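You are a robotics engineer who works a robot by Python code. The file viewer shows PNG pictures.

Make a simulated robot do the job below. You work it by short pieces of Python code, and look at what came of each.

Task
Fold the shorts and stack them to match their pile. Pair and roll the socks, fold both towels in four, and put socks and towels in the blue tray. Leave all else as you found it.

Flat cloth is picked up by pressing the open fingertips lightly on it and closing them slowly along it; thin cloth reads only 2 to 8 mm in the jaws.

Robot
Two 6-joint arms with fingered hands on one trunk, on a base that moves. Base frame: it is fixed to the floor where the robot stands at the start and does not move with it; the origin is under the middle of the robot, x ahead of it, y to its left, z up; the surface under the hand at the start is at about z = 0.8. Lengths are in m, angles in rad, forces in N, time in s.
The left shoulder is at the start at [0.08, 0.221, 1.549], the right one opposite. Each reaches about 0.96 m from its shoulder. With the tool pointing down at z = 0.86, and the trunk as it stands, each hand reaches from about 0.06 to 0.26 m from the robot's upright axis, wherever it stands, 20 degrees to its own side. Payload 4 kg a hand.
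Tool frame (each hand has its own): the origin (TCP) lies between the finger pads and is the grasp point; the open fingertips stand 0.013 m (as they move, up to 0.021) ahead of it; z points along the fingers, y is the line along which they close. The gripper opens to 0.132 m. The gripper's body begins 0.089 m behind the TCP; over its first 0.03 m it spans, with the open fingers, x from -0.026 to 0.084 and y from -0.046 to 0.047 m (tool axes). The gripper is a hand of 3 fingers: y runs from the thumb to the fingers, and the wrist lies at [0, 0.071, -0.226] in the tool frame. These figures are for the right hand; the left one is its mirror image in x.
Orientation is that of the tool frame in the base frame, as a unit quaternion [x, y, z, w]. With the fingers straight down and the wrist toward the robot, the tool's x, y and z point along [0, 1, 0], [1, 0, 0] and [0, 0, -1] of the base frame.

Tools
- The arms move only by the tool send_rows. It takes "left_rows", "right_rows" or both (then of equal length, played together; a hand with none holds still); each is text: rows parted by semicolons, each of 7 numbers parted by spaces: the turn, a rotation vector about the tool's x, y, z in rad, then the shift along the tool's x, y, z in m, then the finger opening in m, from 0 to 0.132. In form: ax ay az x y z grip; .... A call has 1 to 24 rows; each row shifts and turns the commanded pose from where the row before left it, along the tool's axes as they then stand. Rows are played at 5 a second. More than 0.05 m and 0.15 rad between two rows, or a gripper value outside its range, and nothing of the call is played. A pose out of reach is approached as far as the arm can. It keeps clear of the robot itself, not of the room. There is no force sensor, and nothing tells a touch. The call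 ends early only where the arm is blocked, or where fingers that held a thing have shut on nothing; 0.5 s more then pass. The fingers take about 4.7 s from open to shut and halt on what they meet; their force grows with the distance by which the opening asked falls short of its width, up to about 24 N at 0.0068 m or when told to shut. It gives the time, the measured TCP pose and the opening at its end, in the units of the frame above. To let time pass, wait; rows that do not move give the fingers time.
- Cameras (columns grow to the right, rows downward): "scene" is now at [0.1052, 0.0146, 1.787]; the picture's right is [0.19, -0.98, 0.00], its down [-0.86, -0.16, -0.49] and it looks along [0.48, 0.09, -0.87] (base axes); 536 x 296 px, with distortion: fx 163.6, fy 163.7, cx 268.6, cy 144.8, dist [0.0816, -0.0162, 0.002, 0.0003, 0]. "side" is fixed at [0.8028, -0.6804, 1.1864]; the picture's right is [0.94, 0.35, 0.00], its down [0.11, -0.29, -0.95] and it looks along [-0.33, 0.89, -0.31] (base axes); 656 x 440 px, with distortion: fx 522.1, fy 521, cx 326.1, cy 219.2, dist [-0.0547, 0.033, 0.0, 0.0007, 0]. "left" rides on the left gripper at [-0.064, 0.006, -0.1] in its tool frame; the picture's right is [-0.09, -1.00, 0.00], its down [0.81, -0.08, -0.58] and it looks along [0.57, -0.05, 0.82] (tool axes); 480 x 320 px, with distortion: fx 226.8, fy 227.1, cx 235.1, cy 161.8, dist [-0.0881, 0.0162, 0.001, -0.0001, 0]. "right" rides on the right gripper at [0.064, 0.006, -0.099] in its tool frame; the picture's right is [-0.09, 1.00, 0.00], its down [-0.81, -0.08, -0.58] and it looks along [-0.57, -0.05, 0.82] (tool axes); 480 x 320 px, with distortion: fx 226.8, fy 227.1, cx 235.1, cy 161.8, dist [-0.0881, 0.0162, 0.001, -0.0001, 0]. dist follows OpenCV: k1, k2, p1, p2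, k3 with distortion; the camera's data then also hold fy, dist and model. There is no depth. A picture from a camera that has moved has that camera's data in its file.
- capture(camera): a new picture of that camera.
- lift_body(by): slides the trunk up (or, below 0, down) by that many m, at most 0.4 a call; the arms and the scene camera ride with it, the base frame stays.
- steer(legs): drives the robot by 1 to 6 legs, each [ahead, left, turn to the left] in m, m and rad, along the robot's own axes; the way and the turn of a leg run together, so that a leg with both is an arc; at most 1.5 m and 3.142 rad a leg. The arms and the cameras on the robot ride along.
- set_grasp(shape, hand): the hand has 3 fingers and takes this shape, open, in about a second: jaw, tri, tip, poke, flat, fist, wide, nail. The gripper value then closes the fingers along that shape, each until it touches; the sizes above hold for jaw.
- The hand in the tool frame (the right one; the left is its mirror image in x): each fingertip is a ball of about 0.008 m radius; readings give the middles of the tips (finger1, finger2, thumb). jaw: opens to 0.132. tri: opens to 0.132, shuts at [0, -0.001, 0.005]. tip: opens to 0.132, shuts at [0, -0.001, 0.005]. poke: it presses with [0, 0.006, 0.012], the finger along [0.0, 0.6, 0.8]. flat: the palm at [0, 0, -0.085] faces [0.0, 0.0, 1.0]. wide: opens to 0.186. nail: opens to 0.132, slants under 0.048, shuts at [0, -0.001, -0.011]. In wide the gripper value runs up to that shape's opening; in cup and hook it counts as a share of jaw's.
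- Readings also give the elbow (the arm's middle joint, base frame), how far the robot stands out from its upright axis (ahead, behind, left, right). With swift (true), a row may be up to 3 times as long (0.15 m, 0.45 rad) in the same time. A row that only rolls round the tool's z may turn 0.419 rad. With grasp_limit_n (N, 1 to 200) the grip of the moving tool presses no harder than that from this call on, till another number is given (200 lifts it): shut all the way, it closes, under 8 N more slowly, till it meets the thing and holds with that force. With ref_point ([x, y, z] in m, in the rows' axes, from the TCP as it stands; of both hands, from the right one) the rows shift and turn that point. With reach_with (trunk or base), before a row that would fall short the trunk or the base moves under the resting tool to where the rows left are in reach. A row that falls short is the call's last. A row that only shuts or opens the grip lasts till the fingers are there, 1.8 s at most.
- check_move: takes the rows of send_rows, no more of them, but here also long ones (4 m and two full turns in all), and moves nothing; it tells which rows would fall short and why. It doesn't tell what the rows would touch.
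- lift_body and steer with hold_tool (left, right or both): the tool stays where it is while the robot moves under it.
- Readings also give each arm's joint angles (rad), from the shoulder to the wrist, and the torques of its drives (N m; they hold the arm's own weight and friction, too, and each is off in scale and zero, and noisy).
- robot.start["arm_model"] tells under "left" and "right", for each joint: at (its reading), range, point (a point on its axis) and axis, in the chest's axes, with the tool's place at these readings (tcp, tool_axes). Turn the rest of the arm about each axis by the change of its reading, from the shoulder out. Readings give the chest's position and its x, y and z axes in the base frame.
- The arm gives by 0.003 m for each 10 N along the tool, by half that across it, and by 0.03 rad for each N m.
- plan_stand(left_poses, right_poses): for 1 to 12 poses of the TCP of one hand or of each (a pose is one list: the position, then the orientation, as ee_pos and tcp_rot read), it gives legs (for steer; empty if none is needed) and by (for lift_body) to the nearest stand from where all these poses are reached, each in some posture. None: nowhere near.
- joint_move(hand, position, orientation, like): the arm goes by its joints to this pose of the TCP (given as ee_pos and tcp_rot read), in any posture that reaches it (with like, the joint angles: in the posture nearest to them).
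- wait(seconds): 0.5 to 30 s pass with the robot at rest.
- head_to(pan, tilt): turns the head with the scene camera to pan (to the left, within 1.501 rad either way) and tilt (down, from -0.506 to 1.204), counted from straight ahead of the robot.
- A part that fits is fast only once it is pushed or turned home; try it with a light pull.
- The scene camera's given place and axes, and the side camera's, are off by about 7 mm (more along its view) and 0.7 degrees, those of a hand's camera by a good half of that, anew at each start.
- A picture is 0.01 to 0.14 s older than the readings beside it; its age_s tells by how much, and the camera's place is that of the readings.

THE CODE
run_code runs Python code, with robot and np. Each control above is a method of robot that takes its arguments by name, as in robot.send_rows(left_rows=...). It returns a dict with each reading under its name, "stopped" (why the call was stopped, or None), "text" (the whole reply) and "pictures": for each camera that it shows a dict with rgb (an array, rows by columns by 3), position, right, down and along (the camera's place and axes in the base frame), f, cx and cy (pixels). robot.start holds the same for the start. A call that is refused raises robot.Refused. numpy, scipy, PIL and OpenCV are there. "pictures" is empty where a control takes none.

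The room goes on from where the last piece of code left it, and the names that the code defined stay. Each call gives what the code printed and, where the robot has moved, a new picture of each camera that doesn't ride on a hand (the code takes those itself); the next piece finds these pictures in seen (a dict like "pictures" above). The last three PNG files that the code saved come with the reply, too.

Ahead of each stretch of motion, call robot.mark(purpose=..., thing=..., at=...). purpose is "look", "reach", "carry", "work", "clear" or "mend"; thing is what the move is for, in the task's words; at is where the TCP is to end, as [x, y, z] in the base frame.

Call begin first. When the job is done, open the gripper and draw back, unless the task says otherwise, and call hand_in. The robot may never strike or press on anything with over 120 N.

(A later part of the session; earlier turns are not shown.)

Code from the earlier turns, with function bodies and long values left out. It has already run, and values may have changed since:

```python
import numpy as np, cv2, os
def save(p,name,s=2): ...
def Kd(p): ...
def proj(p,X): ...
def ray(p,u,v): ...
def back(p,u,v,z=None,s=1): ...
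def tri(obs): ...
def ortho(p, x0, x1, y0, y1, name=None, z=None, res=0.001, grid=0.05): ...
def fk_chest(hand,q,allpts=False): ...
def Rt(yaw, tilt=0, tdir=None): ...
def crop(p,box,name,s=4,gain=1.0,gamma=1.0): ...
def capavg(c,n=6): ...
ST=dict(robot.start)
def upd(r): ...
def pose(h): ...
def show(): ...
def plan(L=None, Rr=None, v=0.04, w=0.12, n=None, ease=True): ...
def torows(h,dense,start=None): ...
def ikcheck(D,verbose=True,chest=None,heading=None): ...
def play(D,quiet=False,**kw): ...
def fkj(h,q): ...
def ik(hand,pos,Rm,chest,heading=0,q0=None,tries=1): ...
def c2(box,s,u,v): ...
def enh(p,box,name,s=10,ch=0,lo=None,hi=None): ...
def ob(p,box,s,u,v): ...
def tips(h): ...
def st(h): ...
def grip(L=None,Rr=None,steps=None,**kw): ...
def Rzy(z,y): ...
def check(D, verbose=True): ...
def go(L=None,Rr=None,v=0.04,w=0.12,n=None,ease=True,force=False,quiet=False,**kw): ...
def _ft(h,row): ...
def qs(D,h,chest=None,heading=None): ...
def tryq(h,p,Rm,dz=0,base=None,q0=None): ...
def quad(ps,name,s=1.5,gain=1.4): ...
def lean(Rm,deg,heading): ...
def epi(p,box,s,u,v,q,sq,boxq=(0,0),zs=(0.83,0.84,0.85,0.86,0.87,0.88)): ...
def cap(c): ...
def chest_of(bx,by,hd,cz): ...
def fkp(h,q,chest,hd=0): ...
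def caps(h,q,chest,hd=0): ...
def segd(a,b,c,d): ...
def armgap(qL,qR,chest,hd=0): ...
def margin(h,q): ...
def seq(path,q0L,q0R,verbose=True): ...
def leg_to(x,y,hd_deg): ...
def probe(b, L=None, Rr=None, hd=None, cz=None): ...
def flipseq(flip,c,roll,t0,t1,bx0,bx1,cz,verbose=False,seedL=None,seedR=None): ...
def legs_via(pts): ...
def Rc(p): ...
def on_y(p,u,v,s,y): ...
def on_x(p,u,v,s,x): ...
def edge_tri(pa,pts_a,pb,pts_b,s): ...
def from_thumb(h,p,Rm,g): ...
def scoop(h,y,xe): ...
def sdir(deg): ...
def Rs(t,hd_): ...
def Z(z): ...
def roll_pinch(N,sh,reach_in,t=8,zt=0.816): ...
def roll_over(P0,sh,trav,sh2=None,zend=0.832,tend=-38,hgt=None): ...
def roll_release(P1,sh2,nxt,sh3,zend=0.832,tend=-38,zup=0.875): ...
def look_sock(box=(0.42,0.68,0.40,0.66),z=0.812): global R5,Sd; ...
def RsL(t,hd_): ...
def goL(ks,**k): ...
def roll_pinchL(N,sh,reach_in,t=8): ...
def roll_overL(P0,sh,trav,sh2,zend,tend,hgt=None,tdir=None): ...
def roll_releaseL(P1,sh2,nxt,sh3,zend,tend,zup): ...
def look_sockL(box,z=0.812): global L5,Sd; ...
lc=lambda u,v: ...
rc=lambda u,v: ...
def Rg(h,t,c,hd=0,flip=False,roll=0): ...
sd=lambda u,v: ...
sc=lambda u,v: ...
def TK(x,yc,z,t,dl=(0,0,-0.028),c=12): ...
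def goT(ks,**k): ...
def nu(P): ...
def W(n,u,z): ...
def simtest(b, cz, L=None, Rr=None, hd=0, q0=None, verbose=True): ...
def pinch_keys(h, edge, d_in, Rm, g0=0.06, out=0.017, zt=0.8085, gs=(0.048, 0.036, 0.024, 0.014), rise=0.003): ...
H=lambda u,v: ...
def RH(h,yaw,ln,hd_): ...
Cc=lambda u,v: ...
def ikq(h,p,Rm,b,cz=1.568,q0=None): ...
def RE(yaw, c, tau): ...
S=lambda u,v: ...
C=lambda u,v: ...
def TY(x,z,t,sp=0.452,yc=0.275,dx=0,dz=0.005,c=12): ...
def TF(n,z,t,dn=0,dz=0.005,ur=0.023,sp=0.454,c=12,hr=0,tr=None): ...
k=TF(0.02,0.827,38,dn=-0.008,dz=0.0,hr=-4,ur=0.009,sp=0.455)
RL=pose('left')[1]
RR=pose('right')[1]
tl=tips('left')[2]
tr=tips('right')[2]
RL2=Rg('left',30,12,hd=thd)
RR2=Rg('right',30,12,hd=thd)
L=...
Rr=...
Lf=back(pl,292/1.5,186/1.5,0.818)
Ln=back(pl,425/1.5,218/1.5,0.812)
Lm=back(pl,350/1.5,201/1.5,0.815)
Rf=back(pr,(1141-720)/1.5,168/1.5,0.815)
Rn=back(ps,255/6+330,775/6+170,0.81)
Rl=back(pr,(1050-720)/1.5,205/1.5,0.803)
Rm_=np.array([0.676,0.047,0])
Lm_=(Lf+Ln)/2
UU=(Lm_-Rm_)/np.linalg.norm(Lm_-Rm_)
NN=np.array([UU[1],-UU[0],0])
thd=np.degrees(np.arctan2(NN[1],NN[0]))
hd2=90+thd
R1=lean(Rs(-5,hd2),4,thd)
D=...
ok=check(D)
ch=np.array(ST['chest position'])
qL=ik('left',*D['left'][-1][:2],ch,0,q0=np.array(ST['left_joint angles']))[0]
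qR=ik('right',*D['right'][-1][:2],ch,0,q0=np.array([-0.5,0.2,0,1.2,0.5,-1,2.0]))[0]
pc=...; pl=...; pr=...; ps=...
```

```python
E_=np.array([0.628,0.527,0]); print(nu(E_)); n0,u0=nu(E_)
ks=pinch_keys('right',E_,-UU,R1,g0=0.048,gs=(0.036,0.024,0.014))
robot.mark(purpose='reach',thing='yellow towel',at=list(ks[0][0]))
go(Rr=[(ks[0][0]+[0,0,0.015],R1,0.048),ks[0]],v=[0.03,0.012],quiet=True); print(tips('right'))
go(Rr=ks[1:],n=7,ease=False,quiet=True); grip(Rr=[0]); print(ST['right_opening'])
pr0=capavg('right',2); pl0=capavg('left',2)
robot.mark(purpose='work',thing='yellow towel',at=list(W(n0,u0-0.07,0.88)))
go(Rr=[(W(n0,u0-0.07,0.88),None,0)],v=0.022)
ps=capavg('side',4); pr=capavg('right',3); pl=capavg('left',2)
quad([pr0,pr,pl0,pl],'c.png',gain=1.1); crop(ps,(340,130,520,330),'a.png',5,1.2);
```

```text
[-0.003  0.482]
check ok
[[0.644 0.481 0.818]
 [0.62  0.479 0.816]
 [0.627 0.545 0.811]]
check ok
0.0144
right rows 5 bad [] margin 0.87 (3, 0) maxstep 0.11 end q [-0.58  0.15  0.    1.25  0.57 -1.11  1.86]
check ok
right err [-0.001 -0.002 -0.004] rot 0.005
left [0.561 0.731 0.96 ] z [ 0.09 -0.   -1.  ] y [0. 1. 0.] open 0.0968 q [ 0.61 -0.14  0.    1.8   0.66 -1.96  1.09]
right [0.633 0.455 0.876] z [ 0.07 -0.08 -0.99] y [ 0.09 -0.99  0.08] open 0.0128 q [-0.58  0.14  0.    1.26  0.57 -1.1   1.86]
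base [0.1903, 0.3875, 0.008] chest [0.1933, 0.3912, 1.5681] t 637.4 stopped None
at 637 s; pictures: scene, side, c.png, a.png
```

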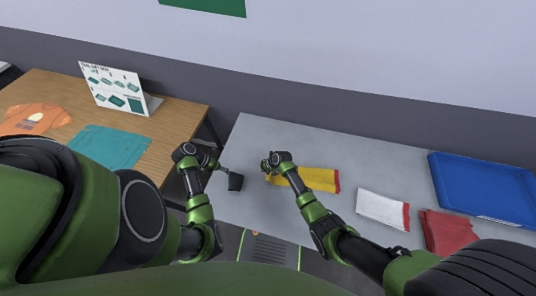

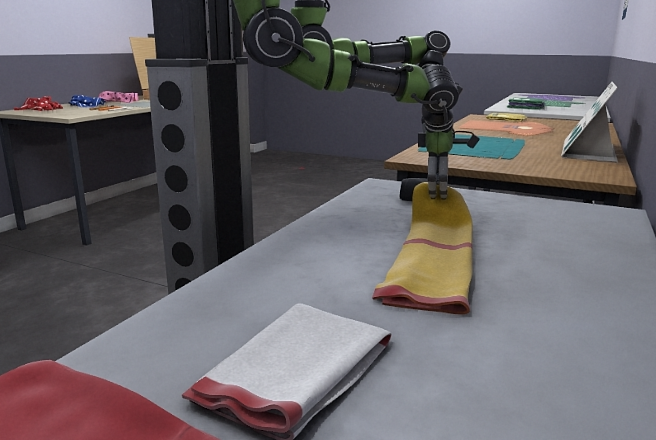

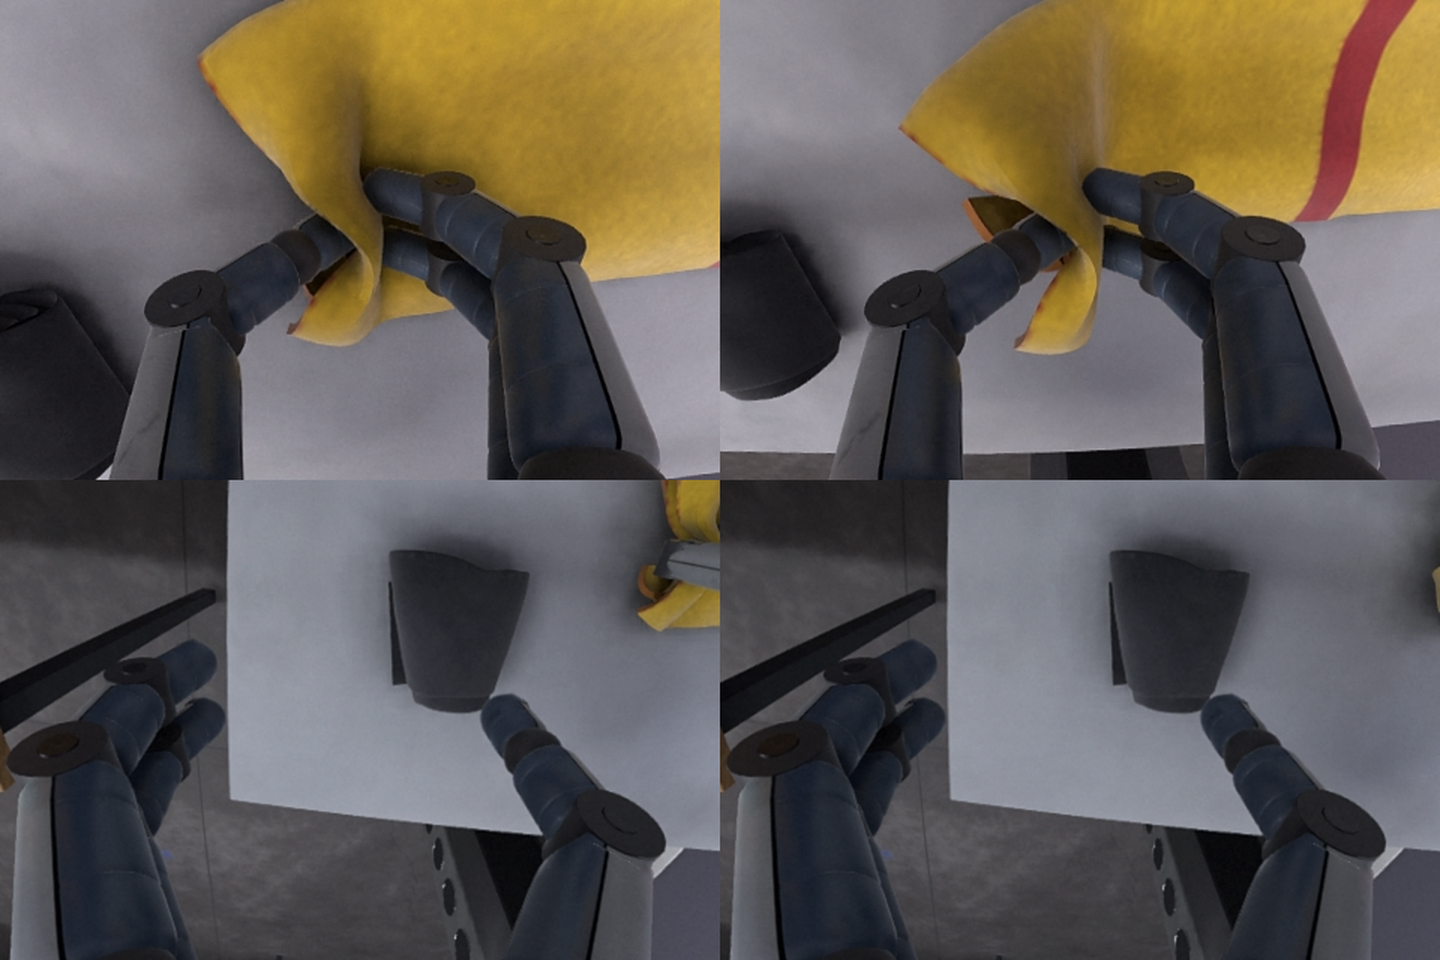

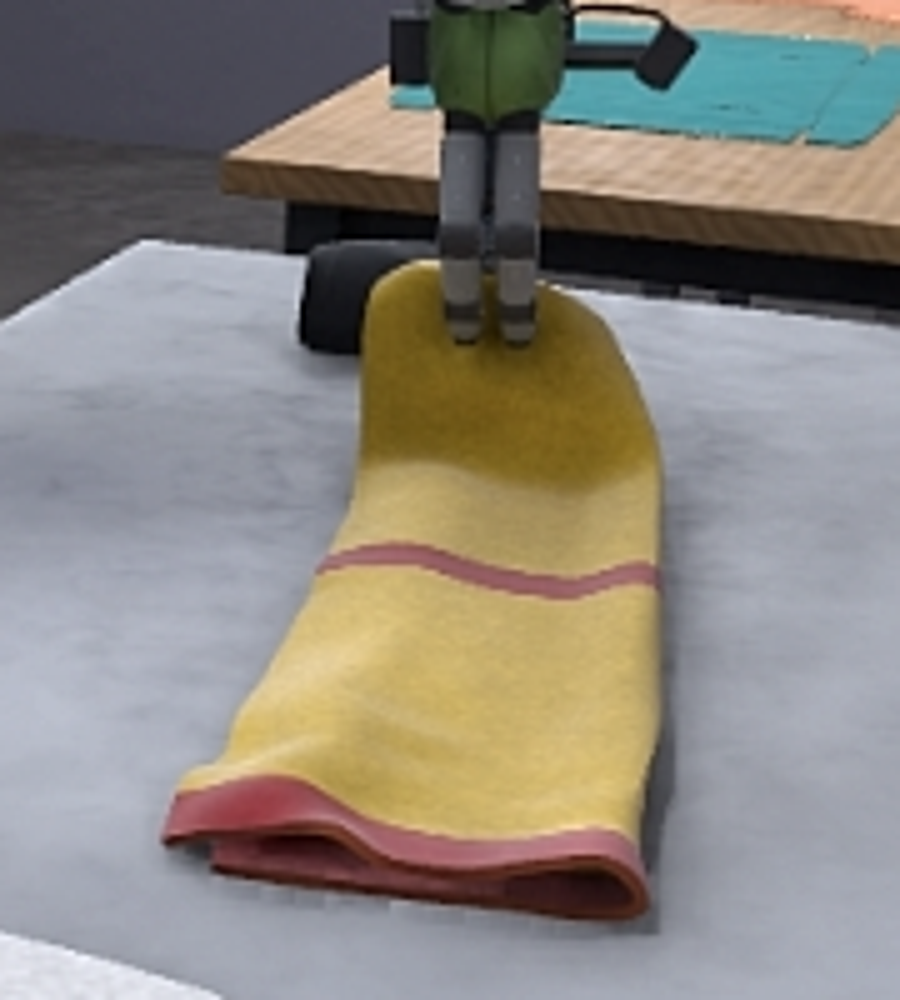

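```python
pr=capavg('right',8); crop(pr,(110,70,290,250),'a.png',6,1.5,0.8)
pl=capavg('left',8); crop(pl,(400,0,480,160),'b.png',6,1.5,0.8)
pc=capavg('scene',10); crop(pc,(245,150,315,205),'c.png',14,1.1)
```

```text
at 637 s; pictures: a.png, b.png, c.png
```

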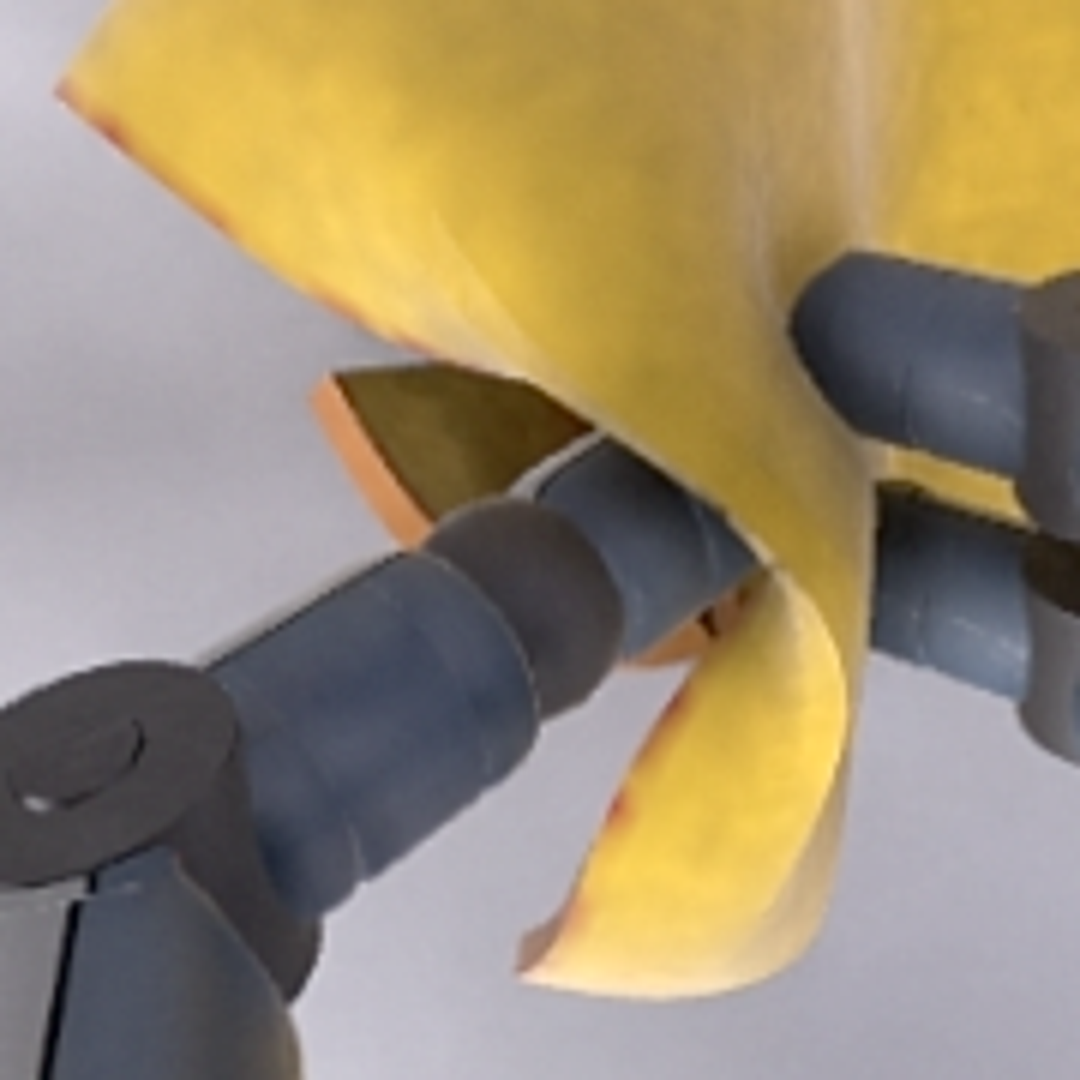

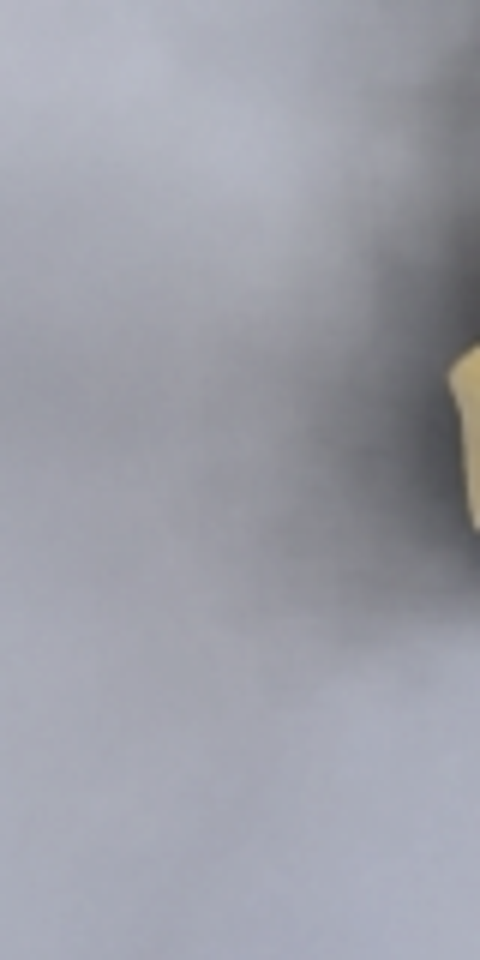

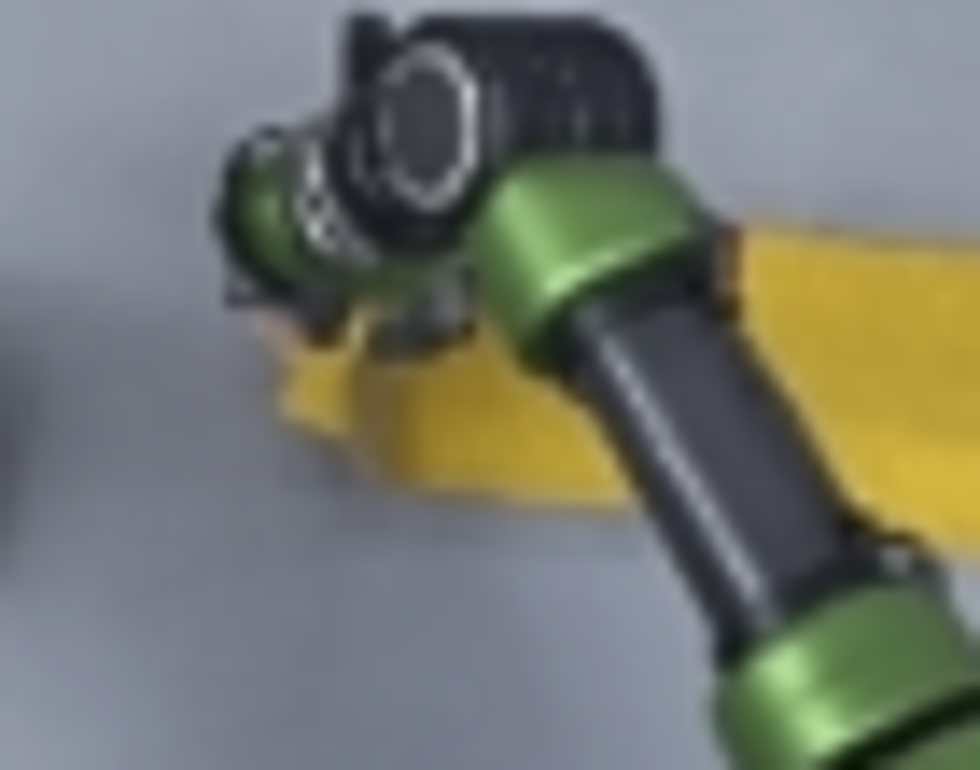

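```python
ks=[(W(n0,0.355,0.945),lean(Rs(0,hd2),8,thd),0),(W(n0+0.002,0.26,1.0),lean(Rs(8,hd2),13,thd),0),(W(0.001,0.18,0.975),lean(Rs(15,hd2),12,thd),0),(W(0.003,0.09,0.91),lean(Rs(20,hd2),8,thd),0),(W(0.003,0.04,0.878),lean(Rs(21,hd2),5,thd),0)]
robot.mark(purpose='work',thing='yellow towel',at=list(ks[-1][0]))
go(Rr=ks,v=0.03)
ps=capavg('side',4); pr=capavg('right',3); pc=capavg('scene',4)
save(pr,'c.png',2); crop(ps,(330,170,520,330),'a.png',6,1.3); ortho(pc,0.5,0.85,-0.08,0.4,'b.png',res=0.0005);
```

```text
right rows 17 bad [] margin 0.17 (5, 14) maxstep 0.17 end q [ 0.53  0.34  0.    0.83  0.87 -1.82  0.84]
check ok
right err [-0.001 -0.001 -0.001] rot 0.008
left [0.561 0.73  0.96 ] z [ 0.09 -0.   -1.  ] y [0. 1. 0.] open 0.0968 q [ 0.61 -0.14  0.    1.8   0.66 -1.96  1.08]
right [0.674 0.086 0.877] z [ 0.06  0.37 -0.93] y [ 0.12 -0.93 -0.36] open 0.0112 q [ 0.53  0.33  0.    0.86  0.87 -1.83  0.84]
base [0.1903, 0.3875, 0.008] chest [0.1936, 0.3895, 1.5681] t 641.3 stopped None
at 641 s; pictures: scene, side, c.png, a.png, b.png
```

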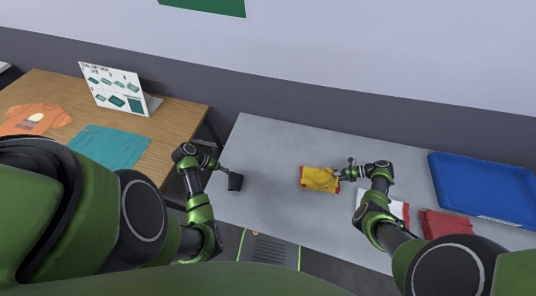

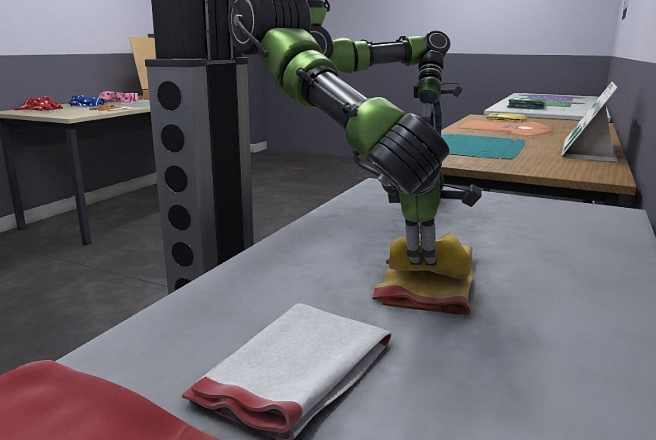

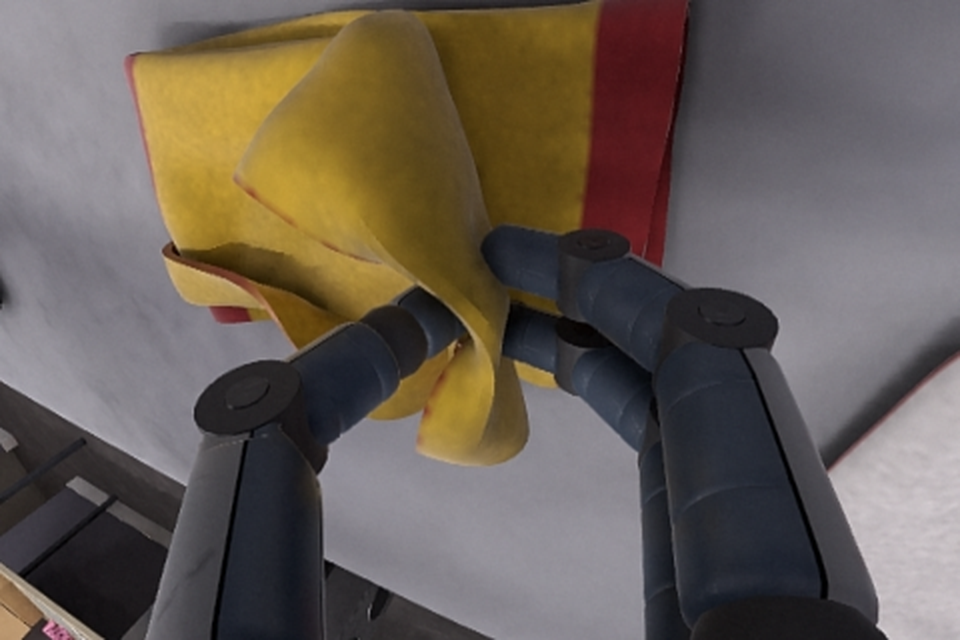

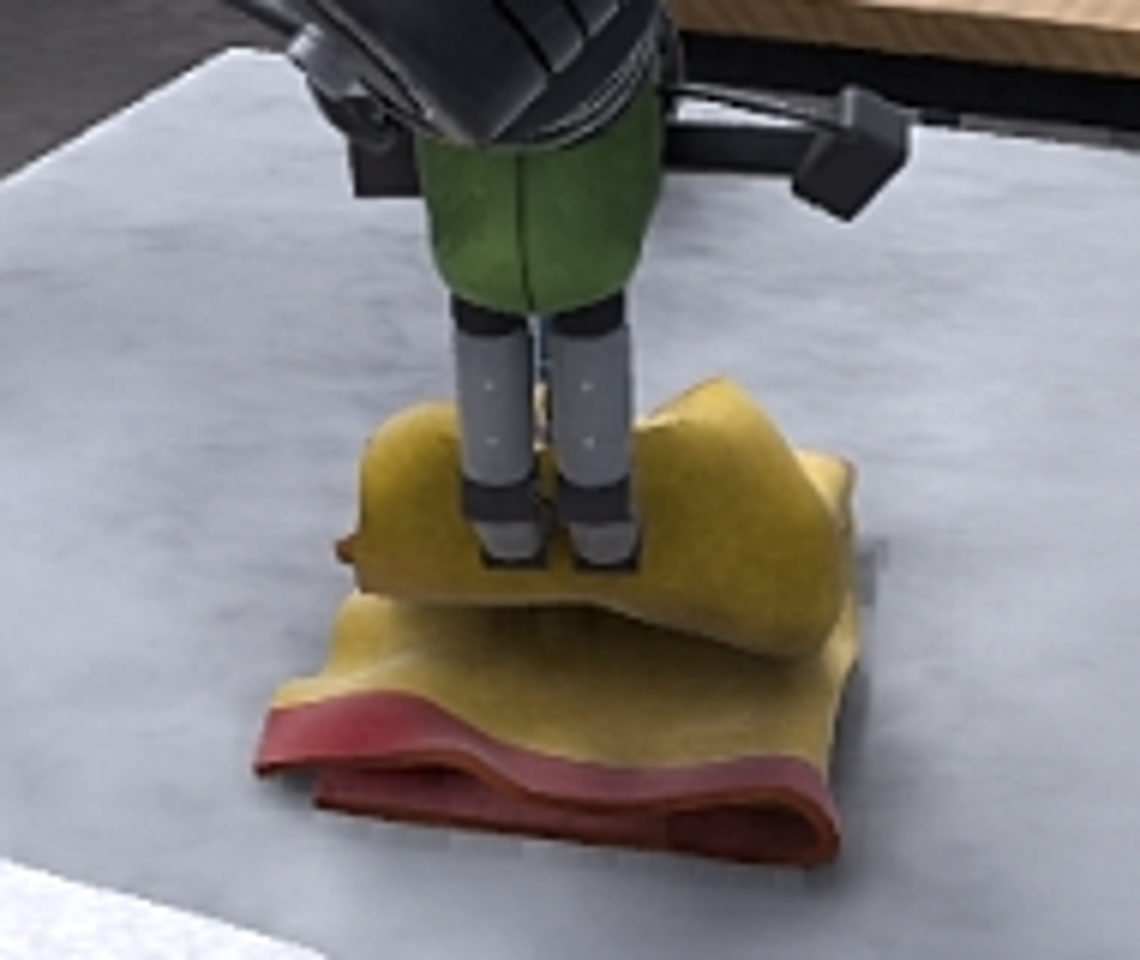

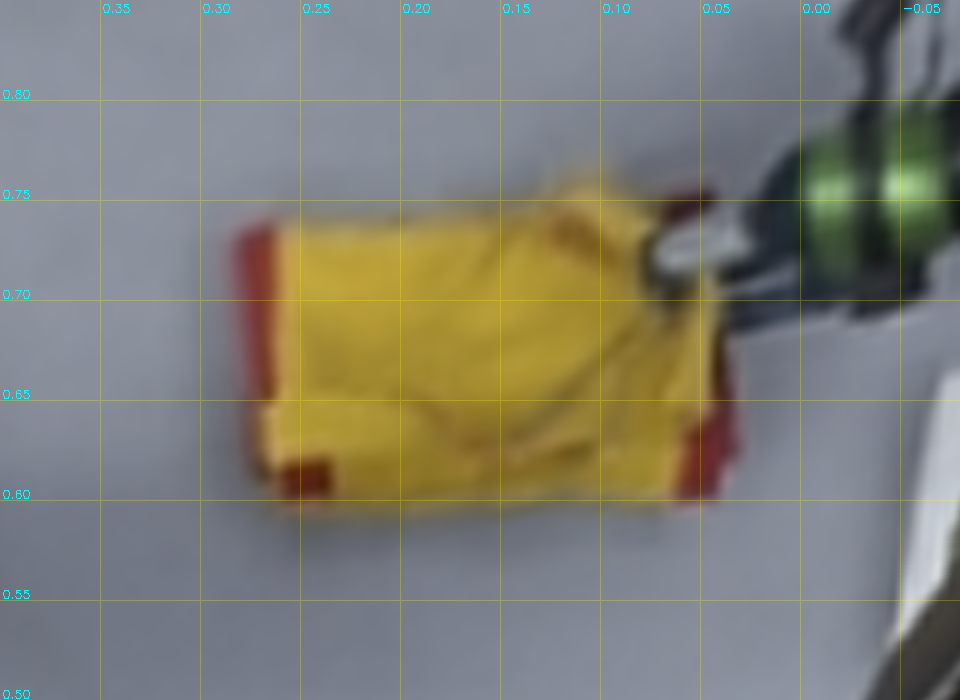

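```python
ks=[(W(0.003,0.036,0.858),lean(Rs(20,hd2),4,thd),0),(W(0.003,0.035,0.84),lean(Rs(17,hd2),4,thd),0)]
robot.mark(purpose='work',thing='yellow towel',at=list(ks[-1][0]))
go(Rr=ks,v=0.018,quiet=True)
t=tips('right')[2]; print(tips('right'))
robot.mark(purpose='clear',thing='yellow towel',at=list(W(0.003,0.0,0.9)))
go(Rr=[from_thumb('right',t+[0,0,0.002],lean(Rs(12,hd2),4,thd),0.03),from_thumb('right',t+[0,0,0.002],lean(Rs(2,hd2),4,thd),0.06),from_thumb('right',t-UU*0.022+[0,0,0.012],lean(Rs(-8,hd2),4,thd),0.06),from_thumb('right',t-UU*0.02+[0,0,0.055],lean(Rs(-8,hd2),8,thd),0.06)],v=0.02,w=0.08)
ps=capavg('side',4); pr=capavg('right',3); pc=capavg('scene',6)
save(pr,'c.png',2); crop(ps,(330,170,520,330),'a.png',6,1.3); ortho(pc,0.5,0.85,-0.08,0.4,'b.png',res=0.0005);
```

```text
check ok
[[0.689 0.075 0.834]
 [0.666 0.073 0.834]
 [0.675 0.089 0.841]]
right rows 11 bad [] margin 0.33 (5, 10) maxstep 0.10 end q [ 0.45  0.12  0.    1.38  0.54 -1.67  1.  ]
check ok
right err [-0.001  0.001  0.001] rot 0.001
left [0.561 0.73  0.959] z [ 0.09 -0.   -1.  ] y [0. 1. 0.] open 0.0968 q [ 0.61 -0.14  0.    1.8   0.66 -1.96  1.09]
right [0.678 0.032 0.906] z [ 0.15 -0.13 -0.98] y [ 0.07 -0.99  0.14] open 0.0592 q [ 0.44  0.11  0.    1.39  0.55 -1.68  1.  ]
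base [0.1903, 0.3876, 0.008] chest [0.1936, 0.3898, 1.5681] t 645.9 stopped None
at 646 s; pictures: scene, side, c.png, a.png, b.png
```

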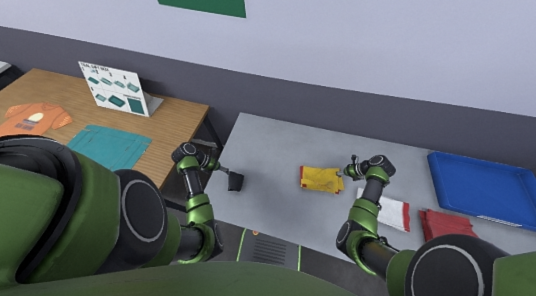

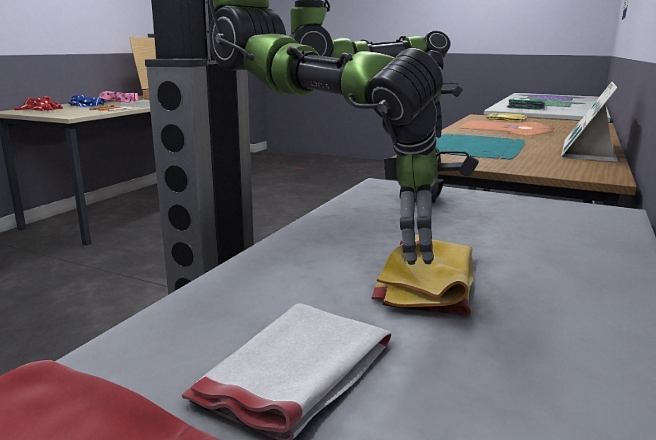

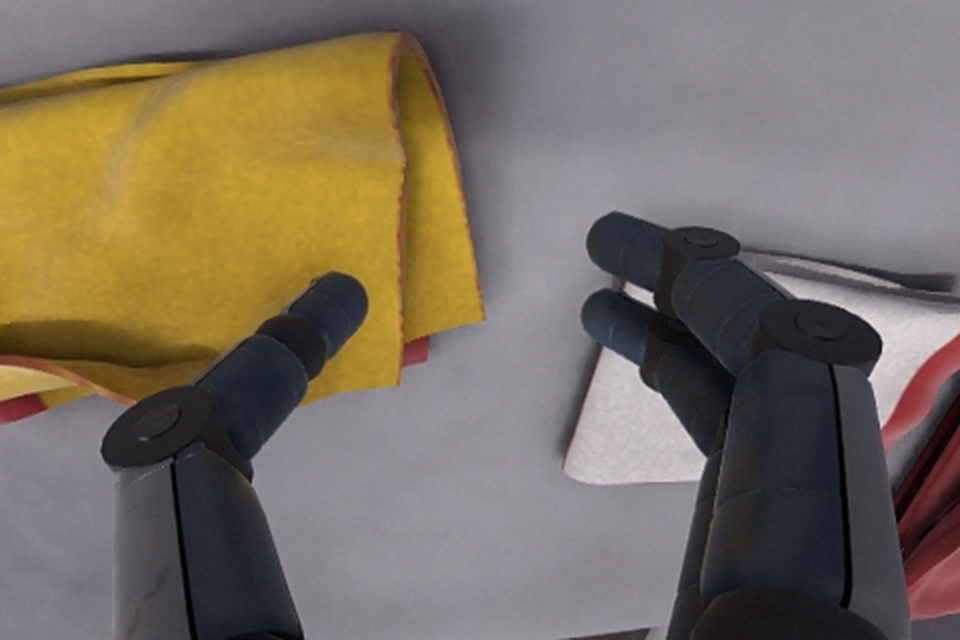

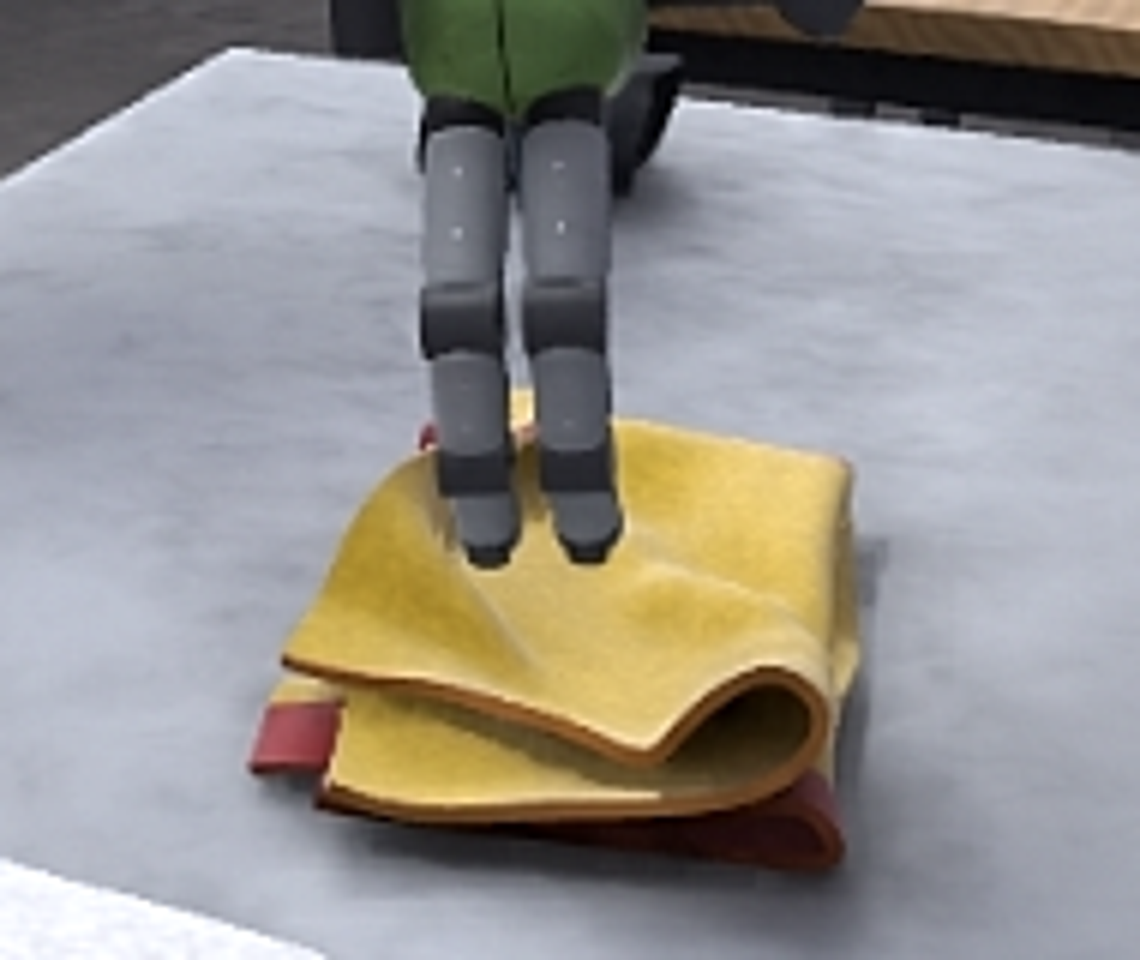

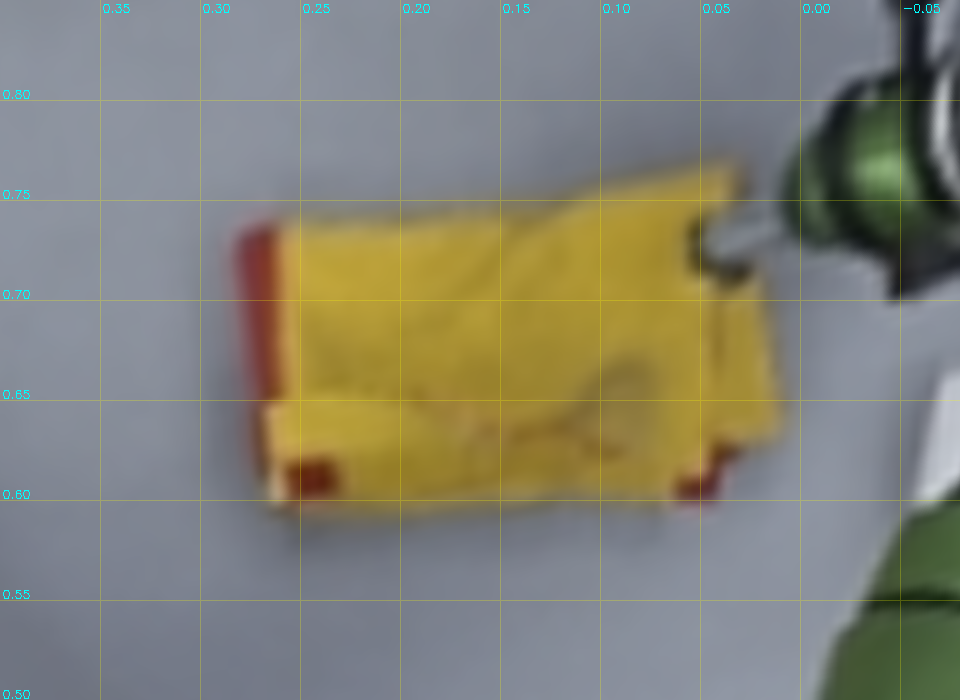

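```python
S=lambda u,v:(ps,u/6+330,v/6+170,1); H=lambda u,v:(pr,u/2,v/2,1)
for nm,a,b_ in (('L3 near',S(318,797),H(485,320)),('L4 near',S(285,660),H(400,385)),('L4 dip',S(655,755),H(402,165)),('L2 near',S(252,770),H(428,360)),('foldtop',S(790,675),H(400,45))):
    P,e=tri([a,b_]); print(nm,P,nu(P),e)
print('L3 mid',back(pr,463/2,185/2,0.817),'L3',back(pr,472/2,250/2,0.817),'L4',back(pr,402/2,250/2,0.83))
print('L1 near',back(ps,315/6+330,808/6+170,0.803),'far',back(ps,835/6+330,868/6+170,0.803))
ps=capavg('side',8); crop(ps,(365,265,485,325),'a.png',10,1.6,0.85)
```

```text
L3 near [0.625 0.014 0.811] [-0.054 -0.028] [0.0008, 0.0008]
L4 near [0.602 0.059 0.827] [-0.073  0.019] [0.0002, 0.0002]
L4 dip [0.703 0.049 0.821] [ 0.027 -0.   ] [0.0002, 0.0002]
L2 near [0.598 0.044 0.8  ] [-0.078  0.004] [0.0002, 0.0002]
foldtop [0.739 0.046 0.851] [ 0.063 -0.007] [0.0038, 0.0038]
L3 mid [0.693 0.024 0.817] L3 [0.664 0.021 0.817] L4 [0.67  0.052 0.83 ]
L1 near [0.621 0.025 0.803] far [0.751 0.039 0.803]
at 646 s; pictures: a.png
```

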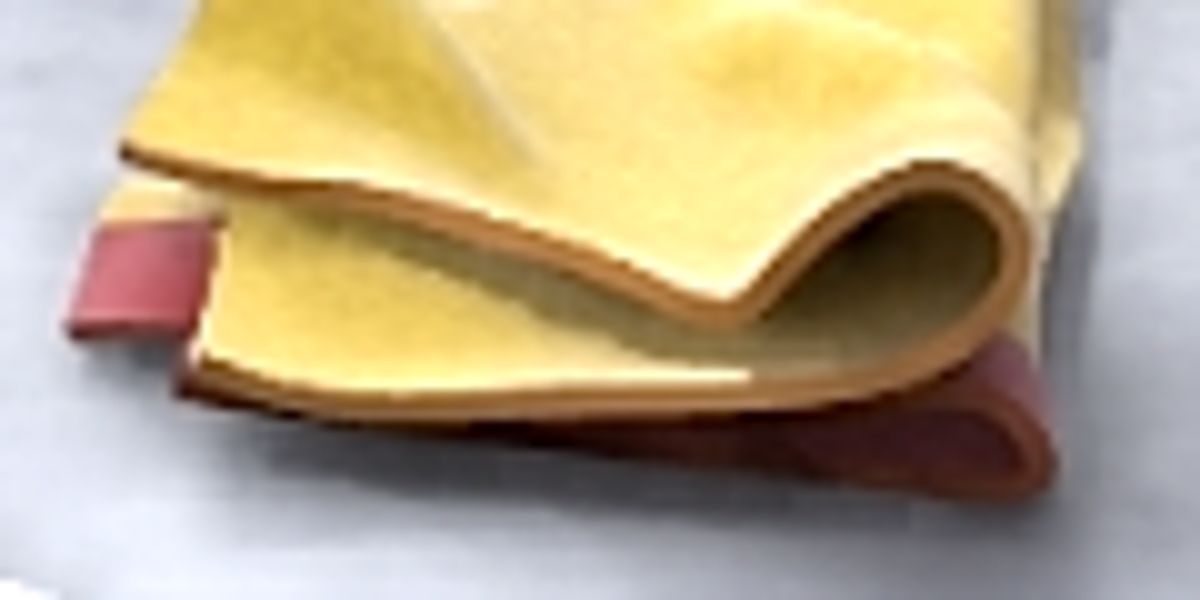

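```python
RN=Rg('right',20,0,hd=thd)
robot.mark(purpose='mend',thing='yellow towel',at=[0.632,0.262,0.895])
go(Rr=[((0.655,0.14,0.92),lean(Rt(-42),16,-10),0.05),((0.632,0.262,0.895),RN,0.04)],v=0.035,w=0.135)
ps=capavg('side',6); pr=capavg('right',4); pc=capavg('scene',6)
crop(pr,(60,0,420,280),'c.png',3.2,1.2); crop(ps,(330,170,520,330),'a.png',6,1.3);
```

```text
right rows 13 bad [] margin 0.11 (5, 7) maxstep 0.08 end q [-0.25 -0.04  0.    1.54  0.06 -1.85  0.17]
check ok
right err [ 0.001  0.    -0.   ] rot 0.006
left [0.561 0.731 0.959] z [ 0.09 -0.   -1.  ] y [0. 1. 0.] open 0.0968 q [ 0.61 -0.14  0.    1.8   0.66 -1.96  1.09]
right [0.632 0.262 0.895] z [ 0.34  0.03 -0.94] y [0.94 0.08 0.34] open 0.0412 q [-0.25 -0.04  0.    1.55  0.06 -1.85  0.17]
base [0.1903, 0.3875, 0.008] chest [0.1931, 0.3906, 1.5681] t 649.4 stopped None
at 649 s; pictures: scene, side, c.png, a.png
```

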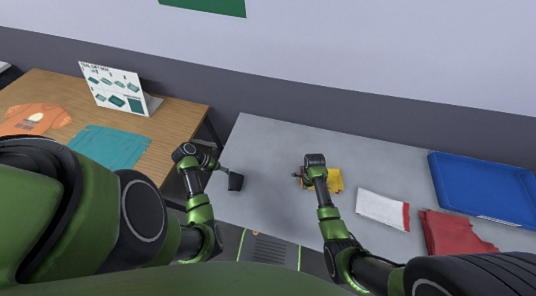

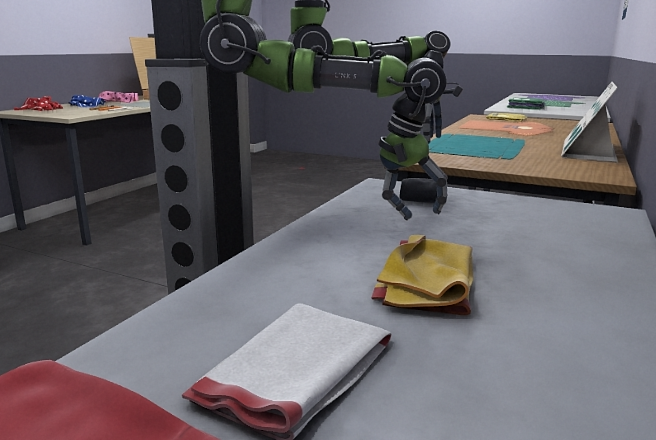

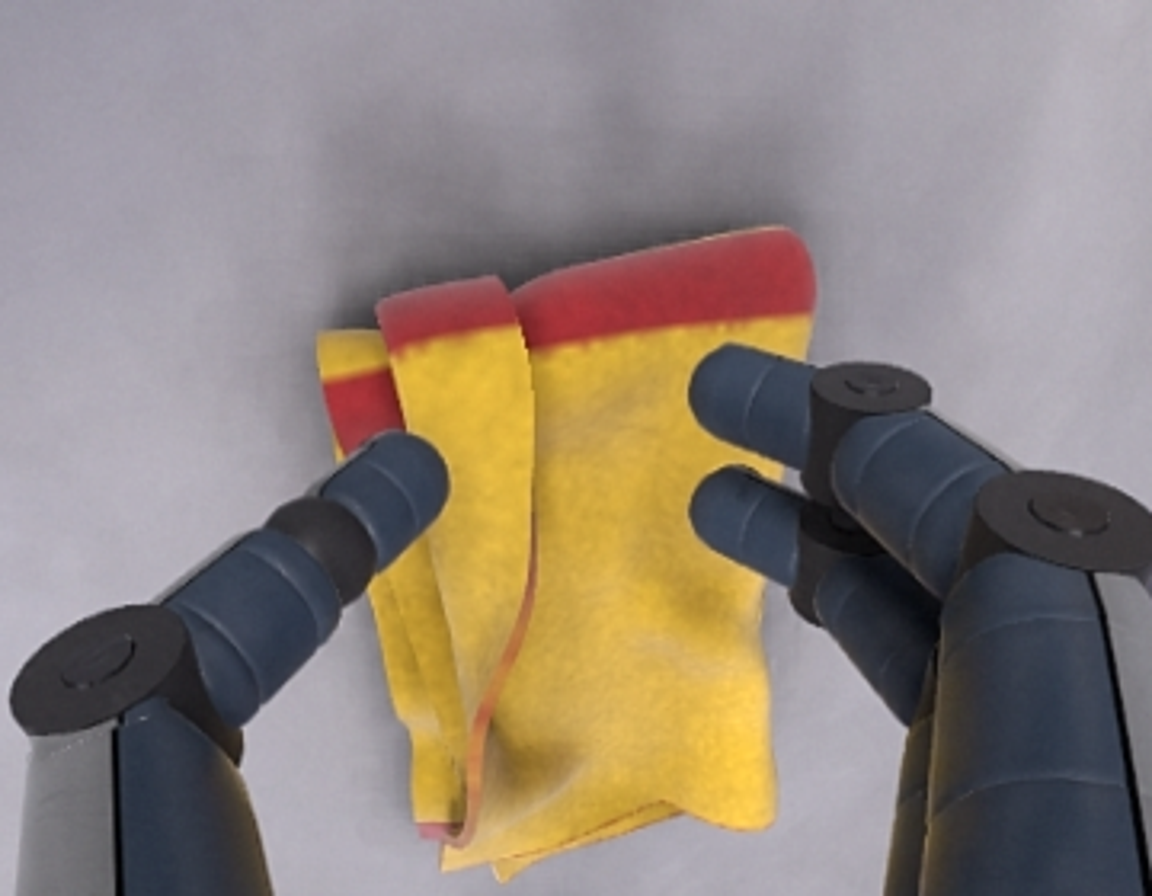

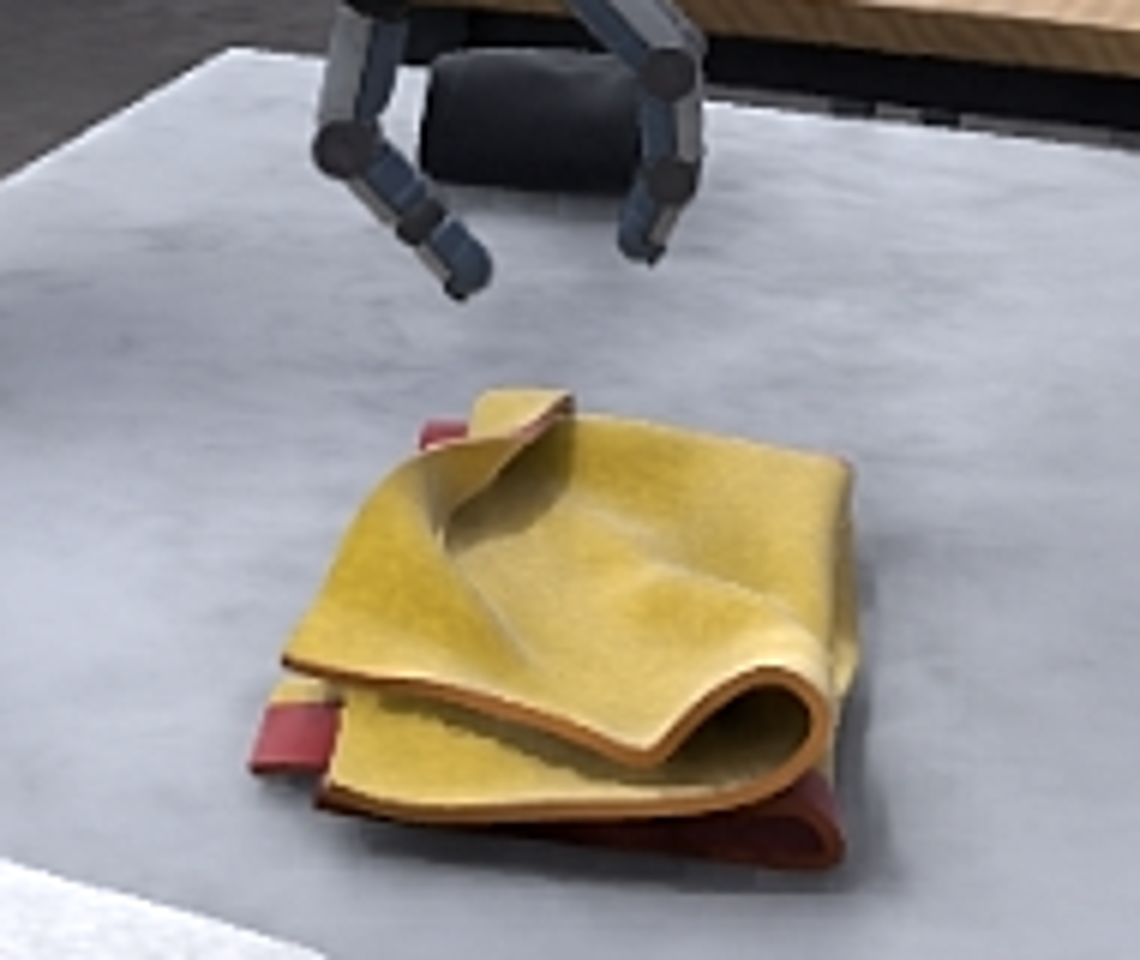

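```python
S=lambda u,v:(ps,u/6+330,v/6+170,1); H=lambda u,v:(pr,u/3.2+60,v/3.2,1)
print('lip',tri([S(570,397),H(522,328)]),'root',tri([S(476,398),H(392,352)]),'lip2',tri([S(520,432),H(533,560)]),'top',tri([S(580,418),H(535,350)]))
RN=Rg('right',9,0,hd=thd)
T=np.array([0.611,0.243,0.833])
k=[from_thumb('right',T+[0,0,0.025],Rg('right',14,0,hd=thd),0.04),from_thumb('right',T,RN,0.04)]
D=plan(Rr=k+[from_thumb('right',T+[0,0,0.003],RN,0.022),from_thumb('right',T+[0.002,0,0.013],RN,0.008),((0.585,0.25,0.90),Rg('right',22,0,hd=thd),0)]); ikcheck(D); check(D)
```

```text
lip (array([0.64 , 0.27 , 0.834]), [0.0028, 0.0028]) root (array([0.61 , 0.267, 0.83 ]), [0.003, 0.003]) lip2 (array([0.637, 0.21 , 0.843]), [0.0039, 0.0039]) top (array([0.645, 0.262, 0.83 ]), [0.0025, 0.0025])
right rows 8 bad [] margin 0.13 (5, 4) maxstep 0.23 end q [-0.25 -0.19  0.    1.7   0.05 -1.82  0.17]
check ok
at 649 s; pictures: scene, side
```

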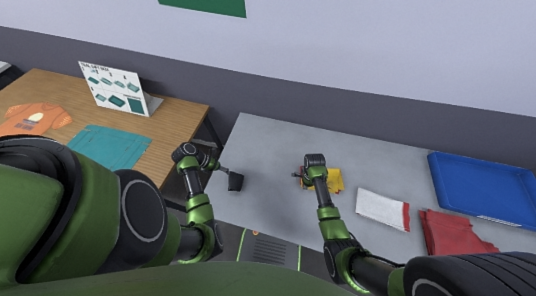

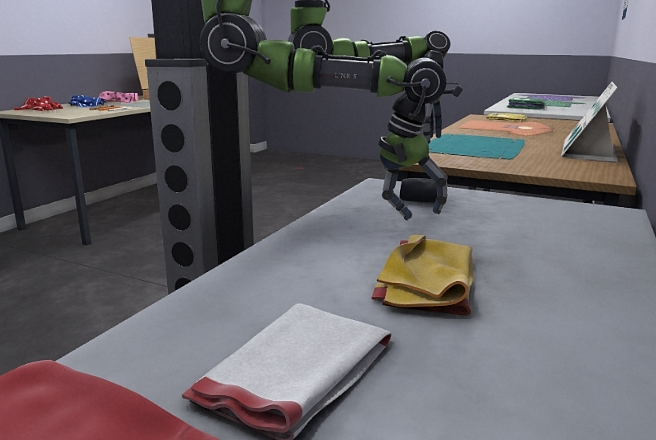

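```python
RN=Rg('right',6,0,hd=thd); T=np.array([0.605,0.243,0.829])
robot.mark(purpose='mend',thing='yellow towel',at=list(T+[0.02,0,0.005]))
go(Rr=[from_thumb('right',T+[0,0,0.022],Rg('right',12,0,hd=thd),0.04),from_thumb('right',T,RN,0.04)],v=[0.025,0.014],quiet=True); print(tips('right'))
p1=capavg('right',2)
go(Rr=[from_thumb('right',T+[0,0,0.001],RN,0.028),from_thumb('right',T+[0,0,0.005],RN,0.018),from_thumb('right',T+[0.001,0,0.013],RN,0.008)],n=7,ease=False,quiet=True); grip(Rr=[0]); print(ST['right_opening'],tips('right'))
p2=capavg('right',2)
go(Rr=[((0.585,0.25,0.885),Rg('right',20,0,hd=thd),0)],v=0.016)
p3=capavg('right',3); ps=capavg('side',4); pc=capavg('scene',4)
quad([p1,p2,p3,p3],'c.png',gain=1.1); crop(ps,(330,170,520,330),'a.png',6,1.3);
```

```text
check ok
[[0.661 0.259 0.835]
 [0.664 0.235 0.835]
 [0.605 0.242 0.83 ]]
check ok
0.008 [[0.626 0.257 0.844]
 [0.629 0.232 0.844]
 [0.613 0.244 0.846]]
right rows 5 bad [] margin 0.10 (5, 0) maxstep 0.12 end q [-0.25 -0.16  0.    1.63  0.06 -1.82  0.17]
check ok
right err [0.    0.001 0.   ] rot 0.006
left [0.561 0.731 0.959] z [ 0.09 -0.   -1.  ] y [0. 1. 0.] open 0.0968 q [ 0.61 -0.14  0.    1.8   0.66 -1.96  1.09]
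right [0.585 0.251 0.885] z [ 0.33  0.03 -0.94] y [0.94 0.09 0.34] open 0.0076 q [-0.26 -0.16  0.    1.64  0.06 -1.83  0.17]
base [0.1903, 0.3876, 0.008] chest [0.1925, 0.3904, 1.5681] t 655.1 stopped None
at 655 s; pictures: scene, side, c.png, a.png
```

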